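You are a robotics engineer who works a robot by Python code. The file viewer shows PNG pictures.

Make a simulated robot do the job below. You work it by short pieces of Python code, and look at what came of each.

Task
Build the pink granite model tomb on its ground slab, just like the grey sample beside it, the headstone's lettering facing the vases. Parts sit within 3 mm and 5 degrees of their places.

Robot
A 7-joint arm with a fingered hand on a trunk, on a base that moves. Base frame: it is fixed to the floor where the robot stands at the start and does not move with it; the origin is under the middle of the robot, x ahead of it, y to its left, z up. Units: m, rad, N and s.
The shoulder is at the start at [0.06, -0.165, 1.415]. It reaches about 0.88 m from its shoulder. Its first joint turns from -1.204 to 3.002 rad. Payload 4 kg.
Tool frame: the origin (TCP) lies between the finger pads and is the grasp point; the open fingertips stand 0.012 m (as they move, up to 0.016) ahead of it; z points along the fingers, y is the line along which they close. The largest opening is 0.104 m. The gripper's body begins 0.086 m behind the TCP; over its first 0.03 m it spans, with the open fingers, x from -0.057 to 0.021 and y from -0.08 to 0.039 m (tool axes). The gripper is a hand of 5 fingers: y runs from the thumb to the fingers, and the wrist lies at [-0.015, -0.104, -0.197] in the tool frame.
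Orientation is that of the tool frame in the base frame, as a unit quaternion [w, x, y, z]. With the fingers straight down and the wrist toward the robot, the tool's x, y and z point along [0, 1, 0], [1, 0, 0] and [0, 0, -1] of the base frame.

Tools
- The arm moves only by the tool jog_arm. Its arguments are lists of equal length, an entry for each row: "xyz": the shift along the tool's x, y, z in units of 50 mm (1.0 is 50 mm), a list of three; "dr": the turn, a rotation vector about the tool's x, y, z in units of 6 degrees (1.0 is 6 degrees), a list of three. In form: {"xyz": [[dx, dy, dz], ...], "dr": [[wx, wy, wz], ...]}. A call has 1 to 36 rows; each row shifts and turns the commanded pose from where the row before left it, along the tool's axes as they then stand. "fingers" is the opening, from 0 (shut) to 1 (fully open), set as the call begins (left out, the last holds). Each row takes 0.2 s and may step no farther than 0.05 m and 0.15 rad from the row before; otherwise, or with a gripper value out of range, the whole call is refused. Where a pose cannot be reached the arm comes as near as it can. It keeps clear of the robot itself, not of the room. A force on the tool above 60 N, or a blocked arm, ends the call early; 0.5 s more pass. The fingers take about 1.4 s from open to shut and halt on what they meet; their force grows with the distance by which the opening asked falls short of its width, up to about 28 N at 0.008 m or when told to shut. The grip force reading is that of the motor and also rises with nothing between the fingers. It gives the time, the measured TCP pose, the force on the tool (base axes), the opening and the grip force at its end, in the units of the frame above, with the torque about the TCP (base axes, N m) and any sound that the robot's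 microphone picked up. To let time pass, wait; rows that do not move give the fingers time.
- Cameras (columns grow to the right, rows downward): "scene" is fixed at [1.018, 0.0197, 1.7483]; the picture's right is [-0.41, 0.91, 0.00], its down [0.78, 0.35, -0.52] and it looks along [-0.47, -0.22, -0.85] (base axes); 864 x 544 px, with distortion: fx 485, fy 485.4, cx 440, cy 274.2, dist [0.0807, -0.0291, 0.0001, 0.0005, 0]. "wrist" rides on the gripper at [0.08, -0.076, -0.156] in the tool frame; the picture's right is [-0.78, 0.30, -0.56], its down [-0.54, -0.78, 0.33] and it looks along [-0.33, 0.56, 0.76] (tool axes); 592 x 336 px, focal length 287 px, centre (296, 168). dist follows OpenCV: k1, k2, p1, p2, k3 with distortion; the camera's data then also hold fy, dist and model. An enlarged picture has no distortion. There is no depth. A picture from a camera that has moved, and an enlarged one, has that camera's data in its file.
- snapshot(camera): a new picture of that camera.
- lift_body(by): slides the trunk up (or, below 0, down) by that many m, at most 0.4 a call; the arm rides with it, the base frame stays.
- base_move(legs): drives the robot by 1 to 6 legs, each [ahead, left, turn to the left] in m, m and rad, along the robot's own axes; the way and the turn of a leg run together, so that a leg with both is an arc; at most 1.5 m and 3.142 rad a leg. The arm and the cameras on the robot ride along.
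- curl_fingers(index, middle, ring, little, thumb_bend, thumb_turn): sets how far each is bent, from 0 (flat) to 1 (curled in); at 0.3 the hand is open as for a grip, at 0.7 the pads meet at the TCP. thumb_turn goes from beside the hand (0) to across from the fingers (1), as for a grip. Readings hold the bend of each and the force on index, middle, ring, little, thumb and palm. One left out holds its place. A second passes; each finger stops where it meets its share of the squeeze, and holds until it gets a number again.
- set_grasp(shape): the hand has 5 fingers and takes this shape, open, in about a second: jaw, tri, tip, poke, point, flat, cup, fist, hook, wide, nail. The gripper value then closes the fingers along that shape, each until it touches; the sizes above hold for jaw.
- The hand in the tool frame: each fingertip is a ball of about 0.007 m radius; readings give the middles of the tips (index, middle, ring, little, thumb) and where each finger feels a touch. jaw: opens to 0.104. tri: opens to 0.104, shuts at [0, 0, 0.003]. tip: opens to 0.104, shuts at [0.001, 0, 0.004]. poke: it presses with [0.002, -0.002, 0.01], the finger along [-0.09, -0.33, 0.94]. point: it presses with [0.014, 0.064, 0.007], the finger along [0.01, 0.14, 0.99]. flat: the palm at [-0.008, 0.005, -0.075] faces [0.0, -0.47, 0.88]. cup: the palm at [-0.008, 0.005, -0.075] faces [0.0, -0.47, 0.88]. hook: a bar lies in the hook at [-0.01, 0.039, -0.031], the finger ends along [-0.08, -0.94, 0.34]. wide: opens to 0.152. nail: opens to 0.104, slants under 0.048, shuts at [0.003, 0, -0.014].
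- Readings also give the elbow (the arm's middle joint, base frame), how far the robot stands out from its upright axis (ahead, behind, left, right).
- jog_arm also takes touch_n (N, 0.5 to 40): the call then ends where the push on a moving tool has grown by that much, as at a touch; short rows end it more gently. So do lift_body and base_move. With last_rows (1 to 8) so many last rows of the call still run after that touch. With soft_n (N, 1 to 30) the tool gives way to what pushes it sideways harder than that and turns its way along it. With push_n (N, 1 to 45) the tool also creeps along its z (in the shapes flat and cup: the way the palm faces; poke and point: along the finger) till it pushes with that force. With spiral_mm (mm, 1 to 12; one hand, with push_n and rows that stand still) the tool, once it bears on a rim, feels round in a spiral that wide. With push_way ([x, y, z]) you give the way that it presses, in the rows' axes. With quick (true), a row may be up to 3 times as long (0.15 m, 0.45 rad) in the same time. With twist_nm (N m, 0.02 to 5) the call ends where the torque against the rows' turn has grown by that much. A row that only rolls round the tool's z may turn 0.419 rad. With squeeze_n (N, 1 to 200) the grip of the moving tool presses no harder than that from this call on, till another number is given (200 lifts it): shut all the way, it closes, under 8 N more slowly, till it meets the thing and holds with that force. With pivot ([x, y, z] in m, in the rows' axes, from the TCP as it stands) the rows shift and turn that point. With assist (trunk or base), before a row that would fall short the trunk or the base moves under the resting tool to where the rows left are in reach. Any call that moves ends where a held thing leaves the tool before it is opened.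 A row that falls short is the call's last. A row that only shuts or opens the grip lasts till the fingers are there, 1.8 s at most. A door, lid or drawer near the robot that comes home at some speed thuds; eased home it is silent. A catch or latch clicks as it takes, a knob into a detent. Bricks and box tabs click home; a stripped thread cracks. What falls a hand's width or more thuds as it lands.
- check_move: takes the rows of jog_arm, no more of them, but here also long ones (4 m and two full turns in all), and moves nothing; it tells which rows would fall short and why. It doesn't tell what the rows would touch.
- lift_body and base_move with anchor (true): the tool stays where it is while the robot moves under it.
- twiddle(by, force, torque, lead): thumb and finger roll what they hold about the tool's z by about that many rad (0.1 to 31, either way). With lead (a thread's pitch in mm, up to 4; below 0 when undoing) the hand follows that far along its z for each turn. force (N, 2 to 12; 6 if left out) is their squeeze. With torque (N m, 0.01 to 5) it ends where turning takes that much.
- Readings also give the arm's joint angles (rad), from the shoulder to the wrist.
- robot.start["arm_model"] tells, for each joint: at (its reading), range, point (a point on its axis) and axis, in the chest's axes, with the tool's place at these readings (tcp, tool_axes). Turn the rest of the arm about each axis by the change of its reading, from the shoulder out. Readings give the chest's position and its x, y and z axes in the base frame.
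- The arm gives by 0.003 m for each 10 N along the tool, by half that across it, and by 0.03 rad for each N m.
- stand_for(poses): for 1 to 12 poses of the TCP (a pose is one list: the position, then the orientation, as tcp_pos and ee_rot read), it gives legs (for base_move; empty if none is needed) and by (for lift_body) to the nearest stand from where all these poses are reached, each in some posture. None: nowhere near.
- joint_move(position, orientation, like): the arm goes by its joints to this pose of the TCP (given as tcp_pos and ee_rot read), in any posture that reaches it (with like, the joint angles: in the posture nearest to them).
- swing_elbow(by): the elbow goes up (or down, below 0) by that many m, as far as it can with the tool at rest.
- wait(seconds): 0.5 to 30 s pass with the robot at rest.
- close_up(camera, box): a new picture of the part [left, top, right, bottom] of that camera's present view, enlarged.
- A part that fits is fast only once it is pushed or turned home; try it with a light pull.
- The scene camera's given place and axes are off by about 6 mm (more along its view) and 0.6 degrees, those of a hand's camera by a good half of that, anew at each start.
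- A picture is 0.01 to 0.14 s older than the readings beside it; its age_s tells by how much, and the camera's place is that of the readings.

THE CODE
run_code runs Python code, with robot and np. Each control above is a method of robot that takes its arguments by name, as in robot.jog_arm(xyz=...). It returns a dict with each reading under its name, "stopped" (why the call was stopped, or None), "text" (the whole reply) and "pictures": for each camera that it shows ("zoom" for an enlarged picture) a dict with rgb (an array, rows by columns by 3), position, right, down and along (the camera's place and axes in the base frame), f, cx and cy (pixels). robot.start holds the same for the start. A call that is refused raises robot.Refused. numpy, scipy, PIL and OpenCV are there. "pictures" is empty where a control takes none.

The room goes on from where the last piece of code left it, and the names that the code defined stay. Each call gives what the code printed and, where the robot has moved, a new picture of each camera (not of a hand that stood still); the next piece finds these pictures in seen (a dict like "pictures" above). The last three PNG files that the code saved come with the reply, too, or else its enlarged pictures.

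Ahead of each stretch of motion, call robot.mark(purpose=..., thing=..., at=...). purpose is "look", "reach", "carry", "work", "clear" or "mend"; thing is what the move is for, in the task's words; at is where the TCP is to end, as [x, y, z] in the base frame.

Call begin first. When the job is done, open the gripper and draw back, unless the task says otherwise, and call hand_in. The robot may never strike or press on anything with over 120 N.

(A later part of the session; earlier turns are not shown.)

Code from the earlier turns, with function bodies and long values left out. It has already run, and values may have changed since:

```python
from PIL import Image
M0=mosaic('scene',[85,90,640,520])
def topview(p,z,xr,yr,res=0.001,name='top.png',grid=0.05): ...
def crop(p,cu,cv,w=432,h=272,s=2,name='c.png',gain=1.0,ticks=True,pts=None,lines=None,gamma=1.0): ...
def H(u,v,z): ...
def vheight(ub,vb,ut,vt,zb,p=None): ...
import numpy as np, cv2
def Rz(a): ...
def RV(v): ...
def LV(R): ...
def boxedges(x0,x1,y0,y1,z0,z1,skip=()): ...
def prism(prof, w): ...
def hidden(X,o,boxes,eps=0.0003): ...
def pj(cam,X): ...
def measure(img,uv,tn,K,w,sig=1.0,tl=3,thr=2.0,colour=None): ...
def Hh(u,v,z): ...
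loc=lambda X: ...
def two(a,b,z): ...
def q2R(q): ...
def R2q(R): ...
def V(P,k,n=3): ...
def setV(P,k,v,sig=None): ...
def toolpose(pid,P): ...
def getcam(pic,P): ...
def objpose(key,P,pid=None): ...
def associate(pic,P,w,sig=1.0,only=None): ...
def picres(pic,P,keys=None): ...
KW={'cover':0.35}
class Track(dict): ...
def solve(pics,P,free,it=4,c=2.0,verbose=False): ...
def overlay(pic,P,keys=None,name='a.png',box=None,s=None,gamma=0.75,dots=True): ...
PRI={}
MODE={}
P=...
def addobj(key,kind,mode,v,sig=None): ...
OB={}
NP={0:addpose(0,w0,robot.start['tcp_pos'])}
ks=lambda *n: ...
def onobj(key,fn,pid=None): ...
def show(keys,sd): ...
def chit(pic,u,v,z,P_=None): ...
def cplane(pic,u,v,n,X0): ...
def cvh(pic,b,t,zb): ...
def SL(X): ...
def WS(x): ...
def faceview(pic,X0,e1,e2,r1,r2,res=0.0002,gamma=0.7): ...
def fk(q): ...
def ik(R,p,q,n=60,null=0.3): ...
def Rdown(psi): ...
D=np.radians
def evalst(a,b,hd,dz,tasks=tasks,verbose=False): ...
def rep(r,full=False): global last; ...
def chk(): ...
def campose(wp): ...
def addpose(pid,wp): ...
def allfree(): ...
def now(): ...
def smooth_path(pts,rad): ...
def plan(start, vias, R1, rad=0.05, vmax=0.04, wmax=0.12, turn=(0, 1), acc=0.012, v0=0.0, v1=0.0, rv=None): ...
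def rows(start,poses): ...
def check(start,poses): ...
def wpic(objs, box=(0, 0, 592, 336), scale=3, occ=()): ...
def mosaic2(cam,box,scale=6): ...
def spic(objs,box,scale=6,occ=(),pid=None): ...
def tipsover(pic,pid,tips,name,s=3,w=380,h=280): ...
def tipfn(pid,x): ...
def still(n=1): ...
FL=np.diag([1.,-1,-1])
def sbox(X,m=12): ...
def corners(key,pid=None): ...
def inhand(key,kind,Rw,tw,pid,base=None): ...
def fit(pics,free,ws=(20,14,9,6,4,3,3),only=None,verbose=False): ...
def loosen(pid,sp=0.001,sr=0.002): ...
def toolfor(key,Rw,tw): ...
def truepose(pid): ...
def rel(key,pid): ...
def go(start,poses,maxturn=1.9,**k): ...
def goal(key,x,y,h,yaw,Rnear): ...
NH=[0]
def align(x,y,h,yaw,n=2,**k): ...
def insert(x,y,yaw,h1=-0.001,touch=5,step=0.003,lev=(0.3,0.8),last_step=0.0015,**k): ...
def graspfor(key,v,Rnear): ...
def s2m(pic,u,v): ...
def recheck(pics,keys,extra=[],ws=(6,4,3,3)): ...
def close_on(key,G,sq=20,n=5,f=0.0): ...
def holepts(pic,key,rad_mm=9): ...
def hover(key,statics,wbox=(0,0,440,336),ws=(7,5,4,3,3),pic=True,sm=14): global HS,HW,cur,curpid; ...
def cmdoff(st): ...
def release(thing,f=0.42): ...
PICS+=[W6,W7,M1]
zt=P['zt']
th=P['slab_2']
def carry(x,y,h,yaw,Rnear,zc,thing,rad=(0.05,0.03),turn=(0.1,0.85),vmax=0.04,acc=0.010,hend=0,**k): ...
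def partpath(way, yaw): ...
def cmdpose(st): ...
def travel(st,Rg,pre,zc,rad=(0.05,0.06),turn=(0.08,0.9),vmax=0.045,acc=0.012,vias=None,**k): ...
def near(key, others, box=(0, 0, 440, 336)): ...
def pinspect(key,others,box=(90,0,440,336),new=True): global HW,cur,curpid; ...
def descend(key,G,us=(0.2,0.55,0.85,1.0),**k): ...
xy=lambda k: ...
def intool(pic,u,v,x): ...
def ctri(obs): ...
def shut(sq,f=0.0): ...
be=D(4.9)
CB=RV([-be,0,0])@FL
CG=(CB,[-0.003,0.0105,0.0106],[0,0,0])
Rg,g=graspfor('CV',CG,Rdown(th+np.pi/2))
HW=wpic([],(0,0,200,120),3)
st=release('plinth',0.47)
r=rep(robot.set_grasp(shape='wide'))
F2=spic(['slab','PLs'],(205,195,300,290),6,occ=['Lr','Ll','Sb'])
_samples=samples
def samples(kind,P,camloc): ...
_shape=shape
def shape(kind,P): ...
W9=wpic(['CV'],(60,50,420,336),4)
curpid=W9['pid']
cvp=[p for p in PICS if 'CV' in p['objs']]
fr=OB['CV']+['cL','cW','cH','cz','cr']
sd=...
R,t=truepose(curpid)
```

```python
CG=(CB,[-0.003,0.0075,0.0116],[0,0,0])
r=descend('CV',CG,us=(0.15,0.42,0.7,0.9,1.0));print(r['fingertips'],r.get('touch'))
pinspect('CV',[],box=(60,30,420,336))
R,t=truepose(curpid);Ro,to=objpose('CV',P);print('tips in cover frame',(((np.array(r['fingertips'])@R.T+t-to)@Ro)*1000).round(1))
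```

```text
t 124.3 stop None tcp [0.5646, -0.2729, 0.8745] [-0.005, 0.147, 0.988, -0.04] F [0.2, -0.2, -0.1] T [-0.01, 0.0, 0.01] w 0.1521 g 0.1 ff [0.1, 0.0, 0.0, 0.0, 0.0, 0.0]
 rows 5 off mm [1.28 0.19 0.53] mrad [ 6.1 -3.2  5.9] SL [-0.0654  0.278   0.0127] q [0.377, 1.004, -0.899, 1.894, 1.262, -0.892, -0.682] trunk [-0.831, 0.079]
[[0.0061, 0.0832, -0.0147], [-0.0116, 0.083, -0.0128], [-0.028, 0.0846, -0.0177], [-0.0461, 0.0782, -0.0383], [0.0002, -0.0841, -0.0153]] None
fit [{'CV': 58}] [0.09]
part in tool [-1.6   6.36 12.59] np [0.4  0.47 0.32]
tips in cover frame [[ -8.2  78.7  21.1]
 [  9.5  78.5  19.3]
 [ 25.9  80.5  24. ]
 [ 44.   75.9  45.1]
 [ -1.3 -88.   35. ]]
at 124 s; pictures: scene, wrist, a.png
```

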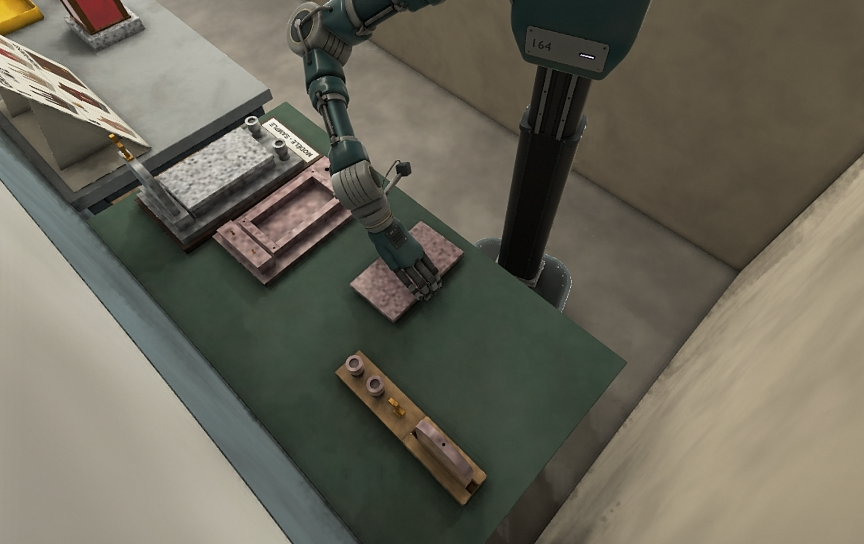

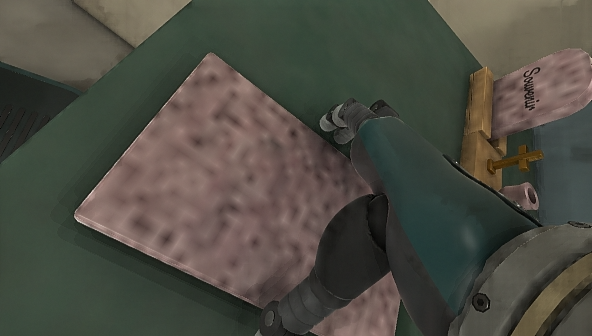

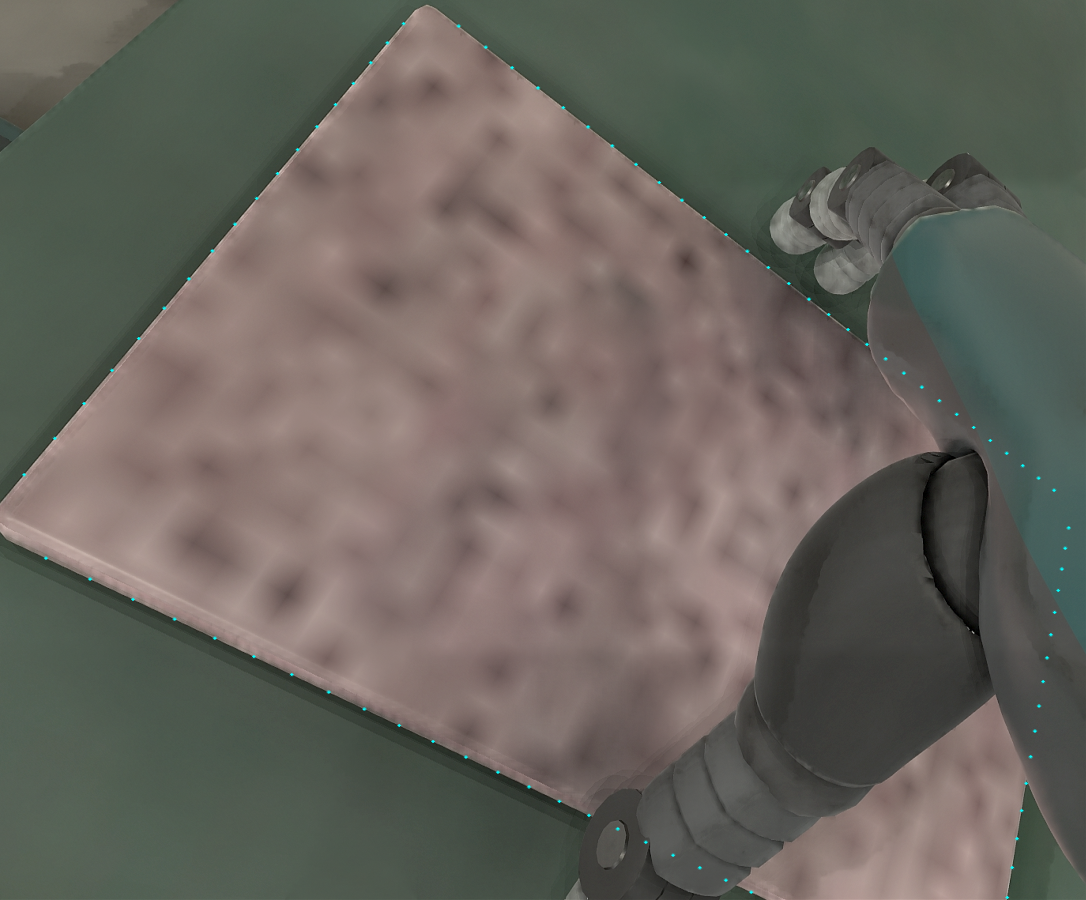

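```python
CG=(CB,[-0.003,0.0080,0.0105],[0,0,0])
st=truepose(curpid);Rg,g=graspfor('CV',CG,st[0])
r=go(st,[(Rg,g)]*2,fingers=0.94,squeeze_n=200,maxturn=0.1);print(r['fingertips'],r.get('touch'),r['bend'])
pinspect('CV',[],box=(60,30,420,336))
def tipsin(key,pid=None):
    R,t=truepose(curpid);Ro,to=objpose(key,P,curpid);print('tips in part frame',(((np.array(last['fingertips'])@R.T+t-to)@Ro)*1000).round(1).tolist())
    if last.get('touch'): print('touch in part frame',[None if x is None else (((R@np.array(x)+t-to)@Ro)*1000).round(1).tolist() for x in last['touch']])
tipsin('CV')
```

```text
t 125.2 stop None tcp [0.5617, -0.2716, 0.8724] [-0.007, 0.153, 0.987, -0.045] F [0.7, 2.8, 1.9] T [-0.08, 0.02, -0.03] w 0.1441 g 0.0 ff [6.2, 1.5, 0.5, 0.1, 5.1, 0.1]
 rows 2 off mm [1.23 0.92 1.52] mrad [-2.4  1.6 -1. ] SL [-0.0657  0.2781  0.0127] q [0.374, 1.004, -0.902, 1.897, 1.246, -0.894, -0.661] trunk [-0.831, 0.079]
[[0.0062, 0.0738, -0.0089], [-0.0102, 0.0748, -0.0085], [-0.0282, 0.0756, -0.0105], [-0.0441, 0.0714, -0.0302], [0.0005, -0.0667, -0.0041]] [[0.0058, 0.0698, -0.0135], [-0.0111, 0.0686, -0.008], [-0.0277, 0.0691, -0.0121], None, [-0.0004, -0.059, -0.0044]] [0.21, 0.21, 0.19, 0.08, 0.03, 1.0]
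fit [{'CV': 56}] [0.22]
part in tool [-2.91  6.74 10.97] np [-0.75  0.34 -1.15]
tips in part frame [[-9.0, 68.6, 13.8], [7.4, 69.5, 13.3], [25.4, 70.4, 15.3], [41.3, 68.0, 35.3], [-3.6, -71.8, 21.5]]
touch in part frame [[-8.6, 65.0, 18.8], [8.3, 63.3, 13.4], [24.9, 64.1, 17.4], None, [-2.6, -64.1, 21.1]]
at 125 s; pictures: scene, wrist, a.png
```

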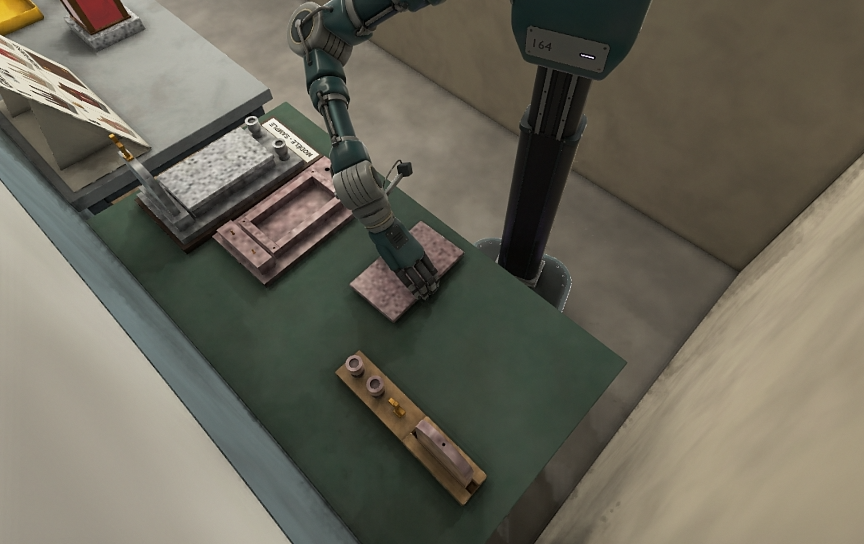

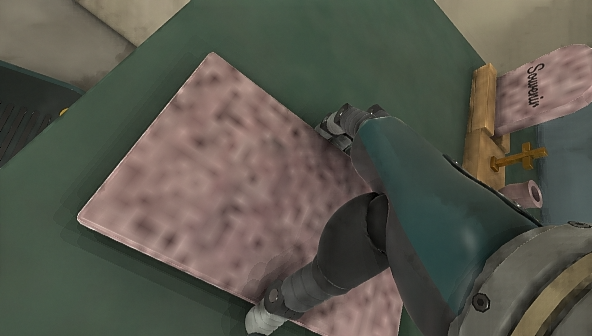

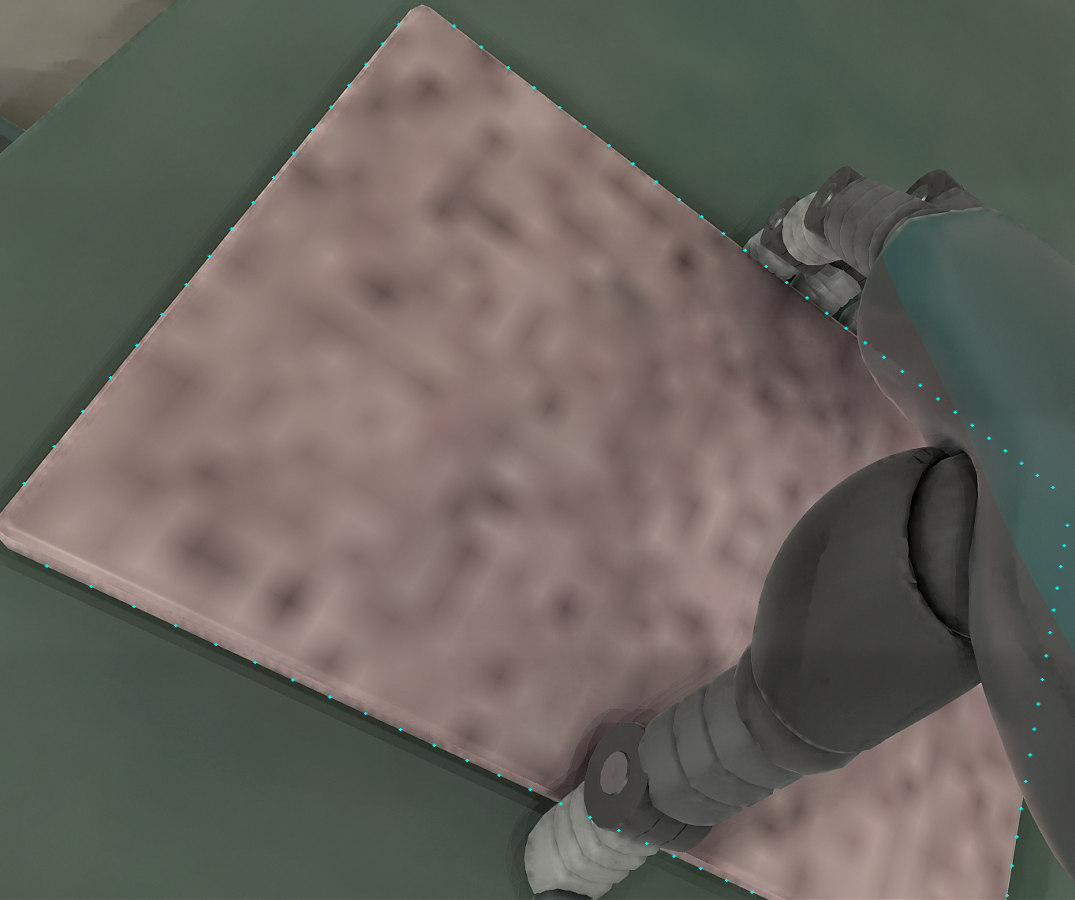

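```python
Wt=mosaic2('wrist',(225,260,325,336),6);Wt.update(cam='wrist',pid=curpid,objs=['CV']);h,w=Wt['rgb'].shape[:2]
R,t=truepose(curpid);tp=np.array(last['fingertips'][4])
cands=[]
for al in range(0,60,10): cands.append(t+R@(tp+0.0225*np.array([0,np.sin(D(al)),-np.cos(D(al))])+[0.010,0,0]))
crop(Wt,w/2,h/2,w,h,1.5,'a.png',gamma=0.55,pts=pj(getcam(Wt,P),np.array(cands+[t+R@tp])));print(last['text'])
```

```text
time_s: 125.2
tcp_pos: [0.5617, -0.2716, 0.8724]
ee_rot: [-0.007, 0.153, 0.987, -0.045]
contact_force: [0.7, 2.8, 1.9]
torque: [-0.08, 0.02, -0.03]
gripper_width: 0.1441
grip_force: 0.0
shape: wide
bend: [0.21, 0.21, 0.19, 0.08, 0.03, 1.0]
finger forces: [6.2, 1.5, 0.5, 0.1, 5.1, 0.1]
fingertips: [[0.0062, 0.0738, -0.0089], [-0.0102, 0.0748, -0.0085], [-0.0282, 0.0756, -0.0105], [-0.0441, 0.0714, -0.0302], [0.0005, -0.0667, -0.0041]]
touch: [[0.0058, 0.0698, -0.0135], [-0.0111, 0.0686, -0.008], [-0.0277, 0.0691, -0.0121], -, [-0.0004, -0.059, -0.0044]]
joint angles: [0.374, 1.004, -0.902, 1.897, 1.246, -0.894, -0.661]
elbow: [0.3129, -0.5564, 1.1552]
joints allow a turn about the tool's z of: [2.967, -3.142]
trunk travel left (down, up): [-0.831, 0.079]
robot x, y, heading: [0.1692, -0.1133, -0.001]
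stands out: [0.467, 0.24, 0.24, 0.525]
chest position: [0.1724, -0.1172, 1.3369]
chest axes: [[1.0, -0.0021, -0.0017], [0.0021, 1.0, 0.0024], [0.0017, -0.0024, 1.0]]
at 125 s; pictures: a.png
```

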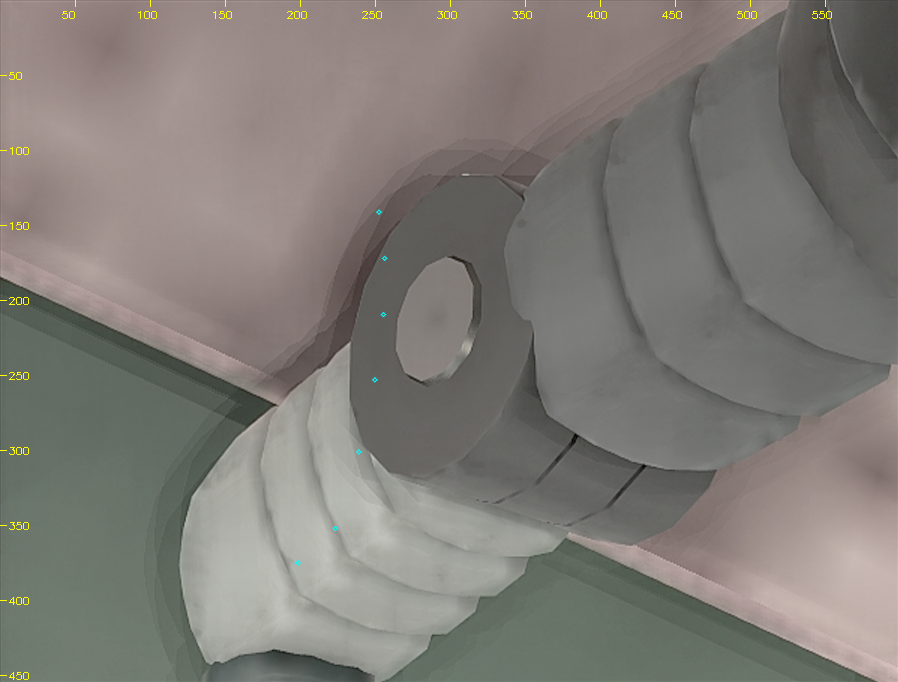

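```python
st=truepose(curpid)
be=D(6.9);CB=RV([-be,0,0])@FL;CG=(CB,[-0.003,0.0157,0.0085],[0,0,0]);Rg,g=graspfor('CV',CG,st[0])
robot.mark(purpose='reach',thing='cover slab',at=g.tolist())
r=rep(robot.curl_fingers(index=0.07,middle=0.07,ring=0.07,little=0.07));print(r['fingertips'],r['bend'],r.get('touch'))
R,t=Rg,g;Ro,to=objpose('CV',P);tp=(np.array(r['fingertips'])@R.T+t-to)@Ro;print('tips at the new pose',(tp*1000).round(1))
assert tp[:3,1].min()>0.0735 and tp[:,2].min()>0.009
rv=LV(Rg@st[0].T)
r=go(st,[(RV(rv*u)@st[0],st[1]+(g-st[1])*u) for u in(0.5,1.0)],maxturn=0.1)
r=rep(robot.curl_fingers(thumb_bend=0.26));print(r['fingertips'],r['bend'],r.get('touch'))
pinspect('CV',[],box=(60,30,420,336));tipsin('CV')
```

```text
t 127.1 stop None tcp [0.5621, -0.2733, 0.8702] [-0.007, 0.153, 0.987, -0.046] F [0.1, 1.2, 0.7] T [-0.04, -0.01, -0.01] w 0.1409 g 0.5 ff [0.0, 0.1, 0.1, 0.0, 0.9, 0.0]
[[0.0102, 0.0891, -0.0166], [-0.0109, 0.0958, -0.0108], [-0.0313, 0.0903, -0.0166], [-0.0511, 0.0739, -0.0319], [0.0005, -0.0673, -0.0037]] [0.08, 0.07, 0.07, 0.05, 0.1, 1.0] [None, None, None, None, [0.0006, -0.057, -0.0049]]
tips at the new pose [[-13.2  75.9  16.1]
 [  7.9  81.8   9.5]
 [ 28.3  77.1  16. ]
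 [ 48.1  62.6  33.1]
 [ -3.5 -80.9  22.1]]
t 128.0 stop None tcp [0.5585, -0.2822, 0.8701] [-0.007, 0.152, 0.986, -0.06] F [1.0, -0.2, 0.6] T [0.02, -0.01, -0.03] w 0.141 g 0.3 ff [0.7, 0.1, 0.0, 0.0, 0.0, 0.1]
 rows 2 off mm [-1.79 -3.04 -0.34] mrad [-0.5 -0.6 -3.9] SL [-0.0673  0.2659  0.01  ] q [0.374, 1.018, -0.906, 1.902, 1.229, -0.909, -0.651] trunk [-0.831, 0.079]
t 129.3 stop None tcp [0.5593, -0.2846, 0.87] [-0.008, 0.152, 0.987, -0.059] F [0.0, 1.4, 0.2] T [0.01, 0.0, -0.01] w 0.141 g 0.2 ff [0.3, 0.1, 0.1, 0.0, 0.1, 0.1]
[[0.0107, 0.0929, -0.0197], [-0.0109, 0.0958, -0.0108], [-0.0313, 0.0903, -0.0166], [-0.0511, 0.0739, -0.0319], [-0.0216, -0.0589, -0.003]] [0.02, 0.07, 0.07, 0.05, 0.29, 1.0] None
fit [{'CV': 58}] [0.08]
part in tool [-3.39 18.78  6.9 ] np [-0.04 -0.17  0.31]
tips in part frame [[-13.9, 76.8, 17.6], [7.7, 78.5, 8.5], [28.1, 73.7, 15.0], [47.8, 59.2, 32.2], [17.9, -76.0, 19.0]]
at 129 s; pictures: scene, wrist, a.png
```

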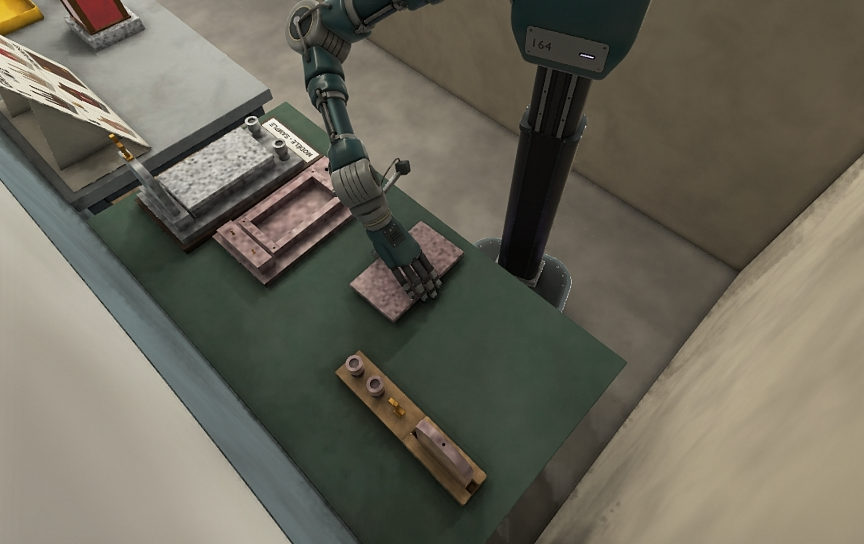

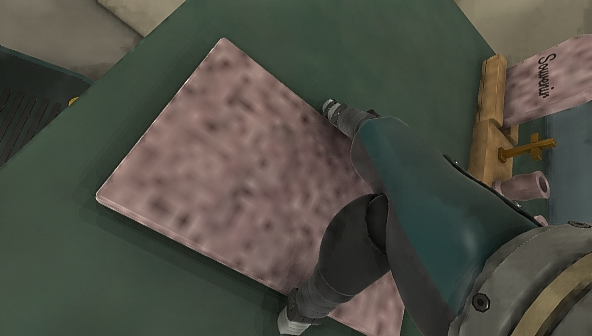

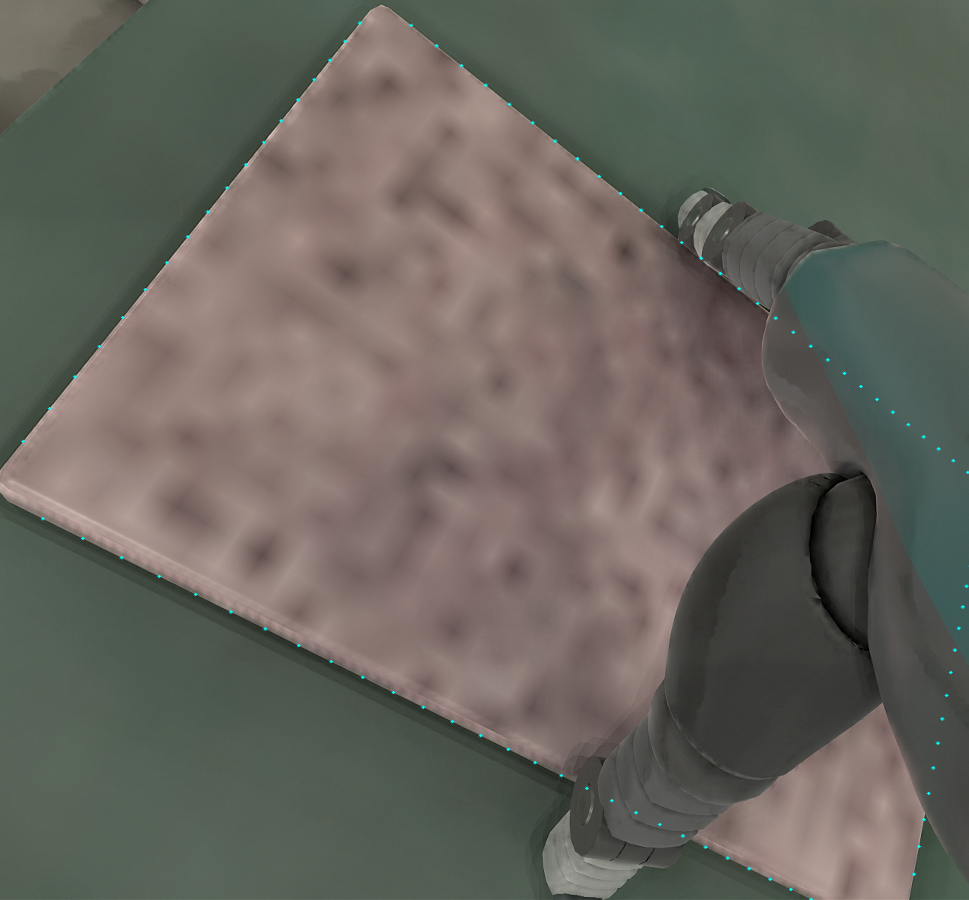

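```python
r=rep(robot.jog_arm(**still(1),fingers=1.0,squeeze_n=200));print(r['fingertips'],r['bend'],r.get('touch'))
pinspect('CV',[],box=(60,30,420,336));tipsin('CV')
```

```text
t 130.4 stop None tcp [0.5594, -0.2844, 0.87] [-0.007, 0.152, 0.986, -0.061] F [-0.7, -0.4, -1.3] T [0.0, 0.0, 0.0] w 0.152 g 0.1 ff [0.0, 0.0, 0.0, 0.0, 0.0, 0.0]
[[0.0064, 0.0831, -0.0156], [-0.0113, 0.0842, -0.0139], [-0.0259, 0.0843, -0.0176], [-0.0452, 0.0762, -0.0366], [-0.0001, -0.084, -0.0143]] [0.14, 0.16, 0.12, 0.0, 0.0, 1.0] None
fit [{'CV': 9}] [1.43]
part in tool [-2.97 19.14  8.28] np [ 0.39 -0.12  1.48]
tips in part frame [[-9.2, 66.4, 15.9], [8.5, 67.3, 14.1], [23.1, 67.8, 17.8], [42.3, 62.0, 37.7], [-3.2, -99.6, 35.0]]
at 130 s; pictures: scene, wrist, a.png
```

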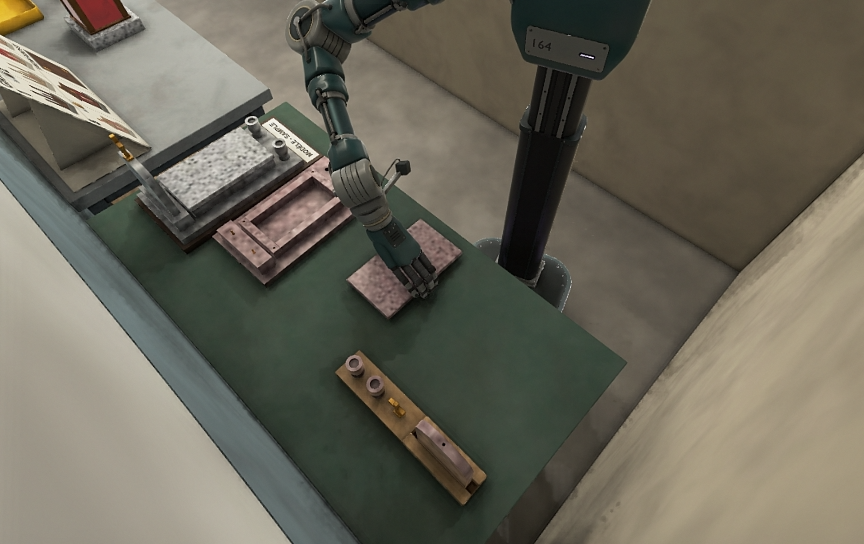

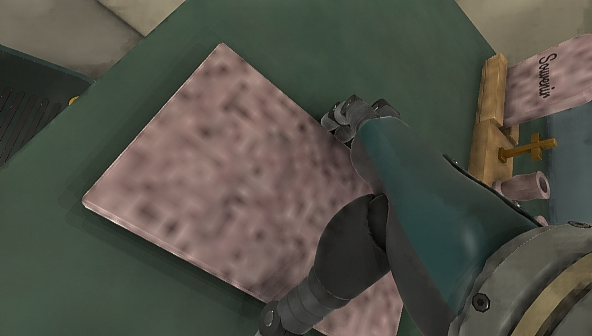

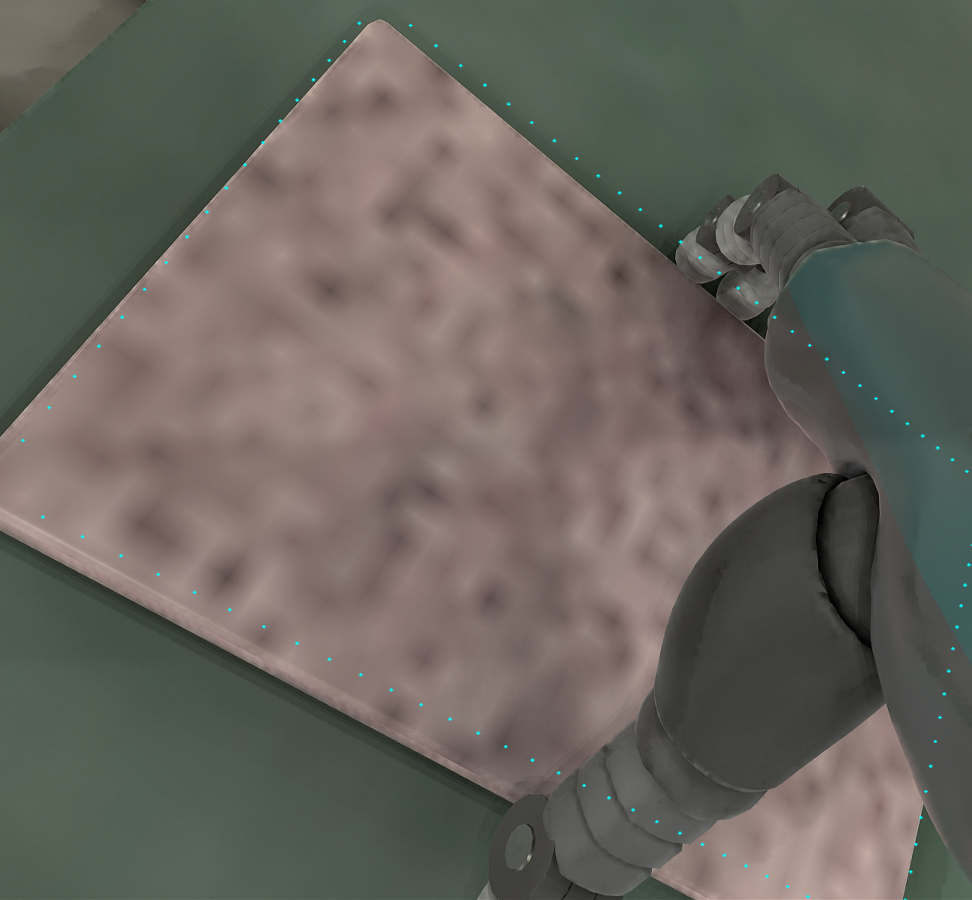

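```python
setV(P,'np%s_'%curpid,[0,0,0]);setV(P,'nr%s_'%curpid,[0,0,0])
OB['CV2']=addobj('CV2','cover',('table',),V(P,'CV_')+[-0.0027,-0.0085,0.03]);HW['objs']=['CV2'];HW['A']={}
S9=spic(['CV2'],sbox(corners('CV2'),10),pid=curpid)
sd=fit([S9],OB['CV2'],(30,20,12,8,5,3));sd=fit([HW,S9],OB['CV2']+NP[curpid],(14,10,6,4,3));show(OB['CV2']+NP[curpid],sd)
R,t=truepose(curpid);Ro,to=objpose('CV2',P);print(R.T@(to-t),np.degrees(LV((CB@Rz(np.pi)).T@R.T@Ro)));tipsin('CV2')
overlay(HW,P,None,'a.png');overlay(S9,P,None,'b.png');
```

```text
fit [{'CV2': 55}] [0.19]
fit [{'CV2': 56}, {'CV2': 57}] [0.15, 0.23]
CV2_0=561.24(0.14) CV2_1=-274.75(0.10) CV2_2=-342.66(1.06) nr43_0=-0.77(1.56) nr43_1=-0.55(1.70) nr43_2=0.08(1.27) np43_0=-1.99(0.15) np43_1=1.03(0.12) np43_2=0.07(0.14)
[-0.0022  0.0102  0.008 ] [ 0.1277  0.1377 -2.093 ]
tips in part frame [[-11.4, 74.9, 14.4], [6.2, 76.4, 12.7], [20.8, 77.5, 16.3], [40.2, 72.5, 36.2], [1.1, -90.8, 33.6]]
at 130 s; pictures: a.png, b.png
```

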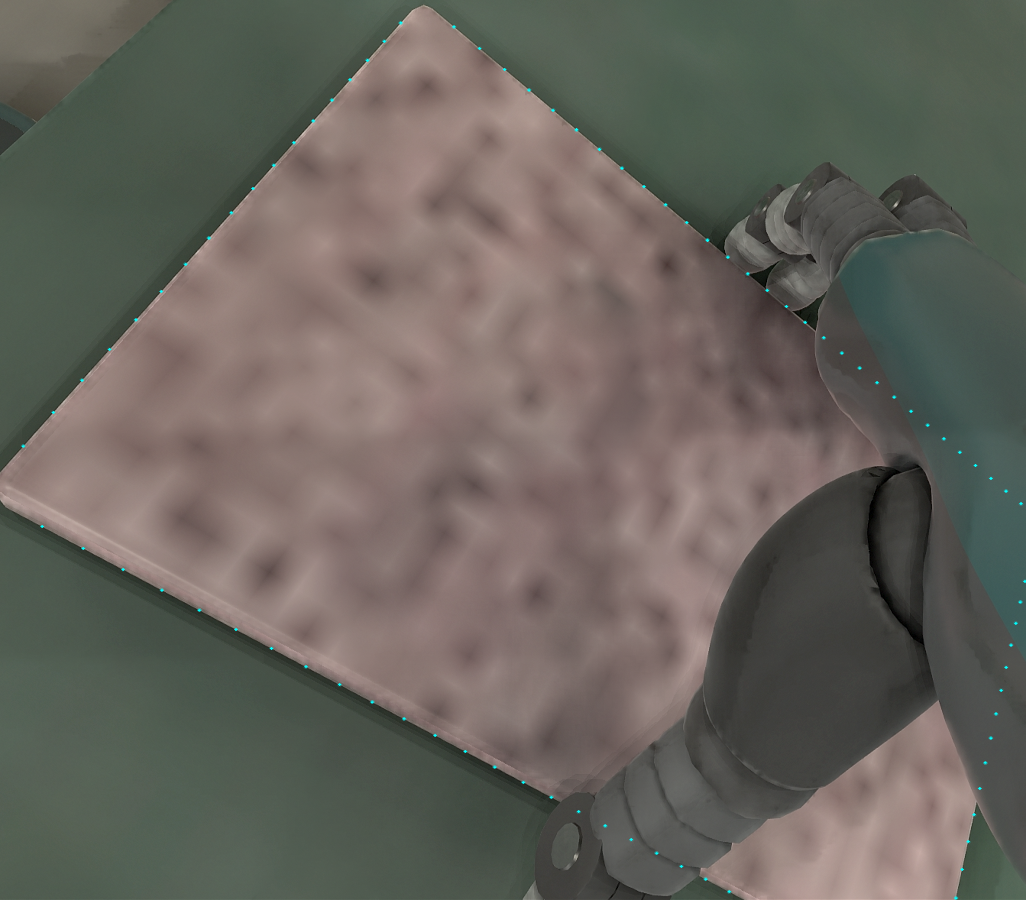

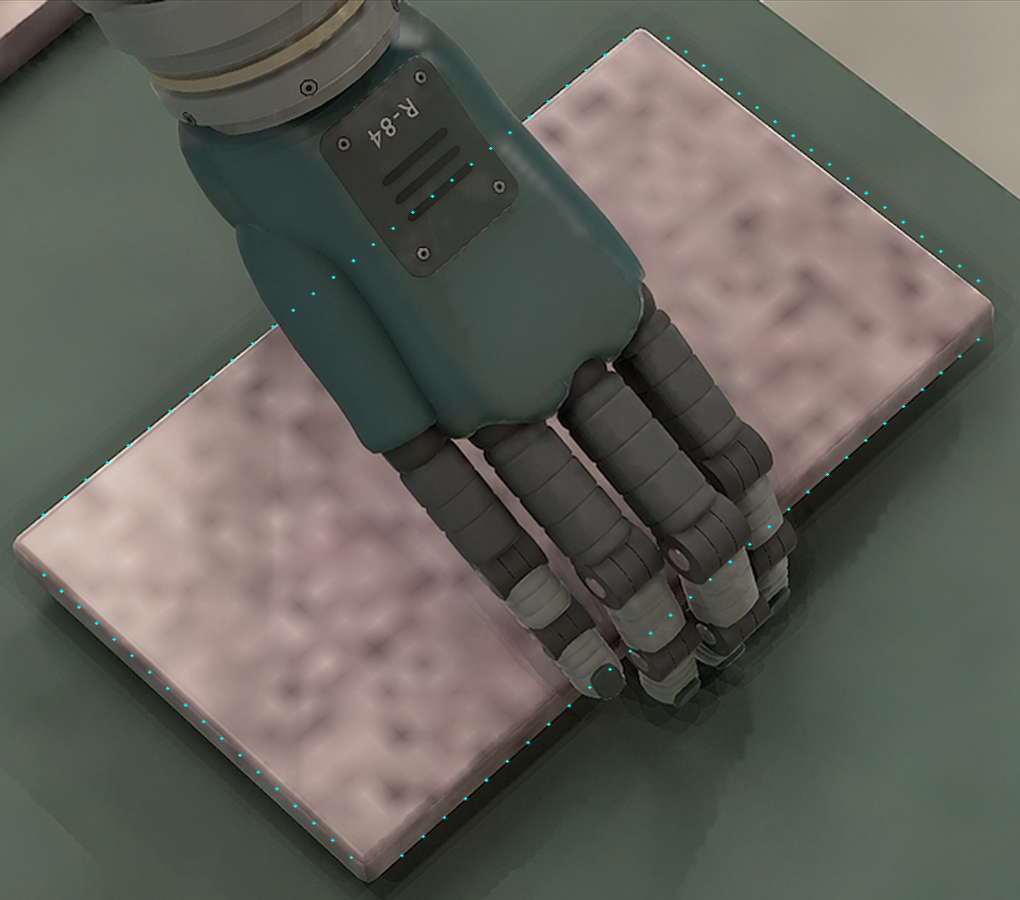

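```python
RES=0.0004
gx=np.arange(-0.105,0.105,RES);gy=np.arange(-0.060,0.060,RES);GX,GY=np.meshgrid(gx,gy)
def ortho(pic,R,t,flip=1):
    X=np.stack([GX.ravel()*flip,GY.ravel()*flip,np.full(GX.size,P['cH'])],1)@R.T+t;uv=pj(getcam(pic,P),X).reshape(*GX.shape,2).astype(np.float32)-0.5
    im=cv2.remap(pic['rgb'],uv[...,0],uv[...,1],cv2.INTER_LINEAR).astype(np.float32);ok=(im[...,0]>im[...,1]*1.08+1)&(im[...,0]>40)
    g=np.log(im.mean(2)+5);m=ok.astype(np.float32);hp=cv2.GaussianBlur(g,(0,0),1.5)-cv2.GaussianBlur(g*m,(0,0),12)/np.maximum(cv2.GaussianBlur(m,(0,0),12),1e-3)
    return (hp*m).astype(np.float32),ok
REF,_=ortho(M0,*objpose('CV',P))
def texpts(pic,key,flip,sr=25,hp=24):
    R,t=objpose(key,P,pic.get('pid'));im,ok=ortho(pic,R,t,flip);cam=getcam(pic,P);out=[];ds=[]
    for i in range(hp+2,len(gy)-hp,36):
        for j in range(hp+2,len(gx)-hp,36):
            if ok[i-hp:i+hp+1,j-hp:j+hp+1].mean()<0.995: continue
            i0,j0=max(0,i-hp-sr),max(0,j-hp-sr);c=cv2.matchTemplate(REF[i0:i+hp+sr+1,j0:j+hp+sr+1],im[i-hp:i+hp+1,j-hp:j+hp+1],cv2.TM_CCOEFF_NORMED)
            a,b=np.unravel_index(c.argmax(),c.shape)
            if c[a,b]<0.75 or a in(0,c.shape[0]-1) or b in(0,c.shape[1]-1): continue
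            da=0.5*(c[a-1,b]-c[a+1,b])/(c[a-1,b]-2*c[a,b]+c[a+1,b]);db=0.5*(c[a,b-1]-c[a,b+1])/(c[a,b-1]-2*c[a,b]+c[a,b+1])
            q=(flip*(gx[0]+(j0+b+db+hp)*RES),flip*(gy[0]+(i0+a+da+hp)*RES),P['cH']);X=R@[flip*gx[j],flip*gy[i],P['cH']]+t
            pxm=cam[2]/((X-cam[1])@cam[0][:,2]);out.append((onobj(key,lambda P,q=q:q,pic.get('pid')),pj(cam,X)[0],0.00025*pxm))
    return out
def texfit(pics,key,free,flip):
    for p in pics: p.setdefault('A',{}).pop(key,None)
    for sr,c in((30,30),(12,6),(5,3)):
        for p in pics: p['pts']=texpts(p,key,flip,sr)
        solve(pics,P,free,2,c)
    print('patches',[len(p['pts']) for p in pics])
setV(P,'np%s_'%curpid,[0,0,0])
texfit([HW,S9],'CV2',OB['CV2']+NP[curpid],1);sd=fit([HW,S9],OB['CV2']+NP[curpid],(4,3));show(OB['CV2']+NP[curpid],sd);tipsin('CV2')
R,t=truepose(curpid);Ro,to=objpose('CV2',P);print(R.T@(to-t))
robot.mark(purpose='reach',thing='cover slab',at=t.tolist())
r=rep(robot.curl_fingers(thumb_bend=0.55,thumb_turn=0.97),True)
```

```text
patches [58, 46]
fit [{'CV2': 55}, {'CV2': 54}] [0.57, 0.16]
CV2_0=563.35(0.07) CV2_1=-275.52(0.06) CV2_2=-343.09(0.74) nr43_0=1.41(1.46) nr43_1=-1.71(1.49) nr43_2=0.64(1.14) np43_0=-0.21(0.10) np43_1=-0.00(0.10) np43_2=0.17(0.13)
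tips in part frame [[-11.7, 74.5, 14.7], [5.9, 76.0, 13.0], [20.5, 77.1, 16.7], [39.9, 72.1, 36.6], [0.9, -91.2, 33.5]]
[-0.0025  0.0105  0.008 ]
time_s: 131.6
tcp_pos: [0.5586, -0.2859, 0.8715]
ee_rot: [-0.008, 0.152, 0.986, -0.066]
contact_force: [-1.7, -6.0, 5.0]
mean force: [-1.6, -2.52, 2.72]
torque: [-0.25, 0.1, 0.23]
gripper_width: 0.1279
grip_force: 7.8
shape: fingers
bend: [0.12, 0.15, 0.12, 0.0, 0.04, 1.0]
finger forces: [3.4, 1.3, 0.0, 0.0, 11.4, 0.0]
fingertips: [[0.0075, 0.0839, -0.0163], [-0.0104, 0.0839, -0.0145], [-0.0259, 0.0843, -0.0176], [-0.0453, 0.0777, -0.0383], [0.0032, -0.0569, 0.001]]
touch: [[0.0068, 0.0784, -0.0201], [-0.0104, 0.0788, -0.0133], -, -, [0.0029, -0.0492, -0.0025]]
joint angles: [0.379, 1.018, -0.908, 1.904, 1.222, -0.922, -0.644]
elbow: [0.3113, -0.5587, 1.1633]
trunk travel left (down, up): [-0.831, 0.079]
robot x, y, heading: [0.1691, -0.1134, -0.003]
stands out: [0.467, 0.24, 0.24, 0.529]
chest position: [0.1703, -0.1184, 1.337]
chest axes: [[1.0, -0.0029, -0.0008], [0.0029, 1.0, 0.0037], [0.0008, -0.0037, 1.0]]
at 132 s; pictures: scene, wrist
```

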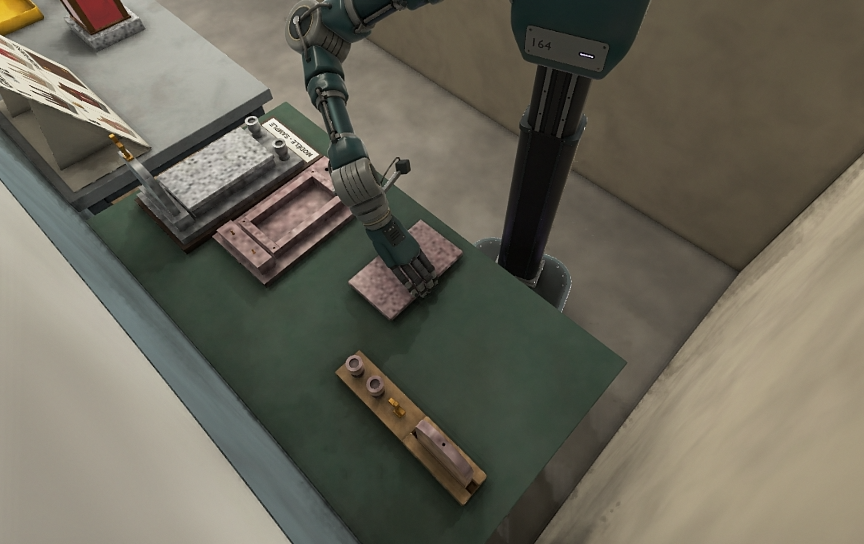

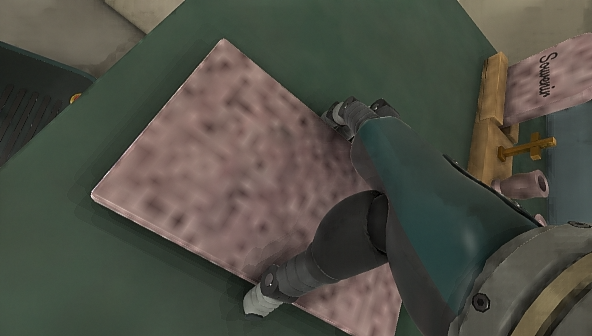

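```python
r=rep(robot.jog_arm(**still(3)),True)
def hovercv(key,statics,wbox=(60,0,420,336),pic=False):
    global cur,curpid,HW,HS
    NH[0]+=1;k='hCV#%d'%NH[0];hk=addobj(k,'cover',MODE[key],V(P,key+'_',6),[0.004]*3+[0.05]*3)
    HW=wpic([k]+statics,wbox,4);pid=HW['pid'];loosen(pid,0.0008,0.002)
    HS=spic([k],sbox(corners(k,pid),12),pid=pid,occ=statics)
    if statics: fit([HW],NP[pid],(8,6,4),only=statics)
    texfit([HW,HS],k,hk+NP[pid],CFLIP);sd=fit([HW,HS],hk+NP[pid],(4,3));show(hk+NP[pid],sd);rel(k,pid);cur,curpid=k,pid;tipsin(k)
    HS['objs']=[k]+statics;a=overlay(HW,P,None,None);b=overlay(HS,P,None,None);HS['objs']=[k]
    a=cv2.resize(a,None,fx=620/a.shape[0],fy=620/a.shape[0],interpolation=cv2.INTER_AREA);b=cv2.resize(b,None,fx=620/b.shape[0],fy=620/b.shape[0],interpolation=cv2.INTER_AREA);Image.fromarray(np.hstack([a,b])).save('a.png')
CFLIP=1
addobj('hCV','cover',('hand',CB@Rz(np.pi)),[-0.0025,0.015,0.008,0,0,-0.02])
hovercv('hCV',[])
def thumbslant():
    Wt=mosaic2('wrist',(225,255,325,331),6);Wt.update(cam='wrist',pid=curpid,objs=[]);h,w=Wt['rgb'].shape[:2]
    R,t=truepose(curpid);tp=np.array(last['fingertips'][4])
    c=[t+R@(tp+0.0235*np.array([0,np.sin(D(al)),-np.cos(D(al))])+[0.008,0,0]) for al in range(0,60,10)]
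    crop(Wt,w/2,h/2,w,h,1.3,'b.png',gamma=0.55,pts=pj(getcam(Wt,P),np.array(c+[t+R@tp])))
thumbslant()
```

```text
time_s: 132.3
tcp_pos: [0.5604, -0.2853, 0.8707]
ee_rot: [-0.007, 0.148, 0.987, -0.066]
contact_force: [0.6, -3.4, 3.6]
mean force: [-0.12, -4.13, 4.58]
torque: [-0.24, 0.13, 0.33]
gripper_width: 0.1275
grip_force: 7.5
shape: fingers
bend: [0.13, 0.15, 0.12, 0.0, 0.08, 1.0]
finger forces: [4.2, 1.1, 0.0, 0.1, 10.2, 0.0]
fingertips: [[0.0075, 0.0839, -0.0163], [-0.0109, 0.084, -0.0134], [-0.0259, 0.0843, -0.0176], [-0.0453, 0.0777, -0.0383], [0.0068, -0.058, 0.0006]]
touch: [[0.0068, 0.0788, -0.0202], [-0.0114, 0.0783, -0.0128], -, -, [0.0057, -0.0492, -0.0034]]
joint angles: [0.382, 1.016, -0.908, 1.902, 1.225, -0.925, -0.654]
elbow: [0.313, -0.5598, 1.1592]
joints allow a turn about the tool's z of: [2.967, -2.967]
trunk travel left (down, up): [-0.831, 0.079]
robot x, y, heading: [0.1692, -0.1133, -0.001]
stands out: [0.468, 0.24, 0.24, 0.529]
chest position: [0.1711, -0.1181, 1.3357]
chest axes: [[1.0, -0.0023, -0.0013], [0.0023, 1.0, 0.0036], [0.0013, -0.0037, 1.0]]
patches [54, 47]
fit [{'hCV#26': 57}, {'hCV#26': 57}] [0.52, 0.16]
hCV#26_0=-1.20(0.06) hCV#26_1=16.83(0.10) hCV#26_2=9.09(0.12) hCV#26_3=5.93(2.11) hCV#26_4=6.20(1.54) hCV#26_5=-39.39(0.98) nr44_0=0.99(1.70) nr44_1=-0.95(1.71) nr44_2=0.26(1.26) np44_0=-0.14(0.29) np44_1=0.74(0.19) np44_2=-0.86(0.53)
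 part on slab mm [-64.28 280.36 -15.9 ] yaw -1.50 roll -0.11 pitch 0.09 deg
tips in part frame [[-11.5, 69.3, 16.7], [6.9, 69.8, 13.9], [21.8, 71.2, 18.1], [41.2, 68.0, 39.6], [-5.2, -73.4, 17.8]]
touch in part frame [[-10.7, 64.8, 21.2], [7.6, 64.1, 14.0], None, None, [-4.5, -64.2, 20.7]]
at 132 s; pictures: scene, wrist, a.png, b.png
```

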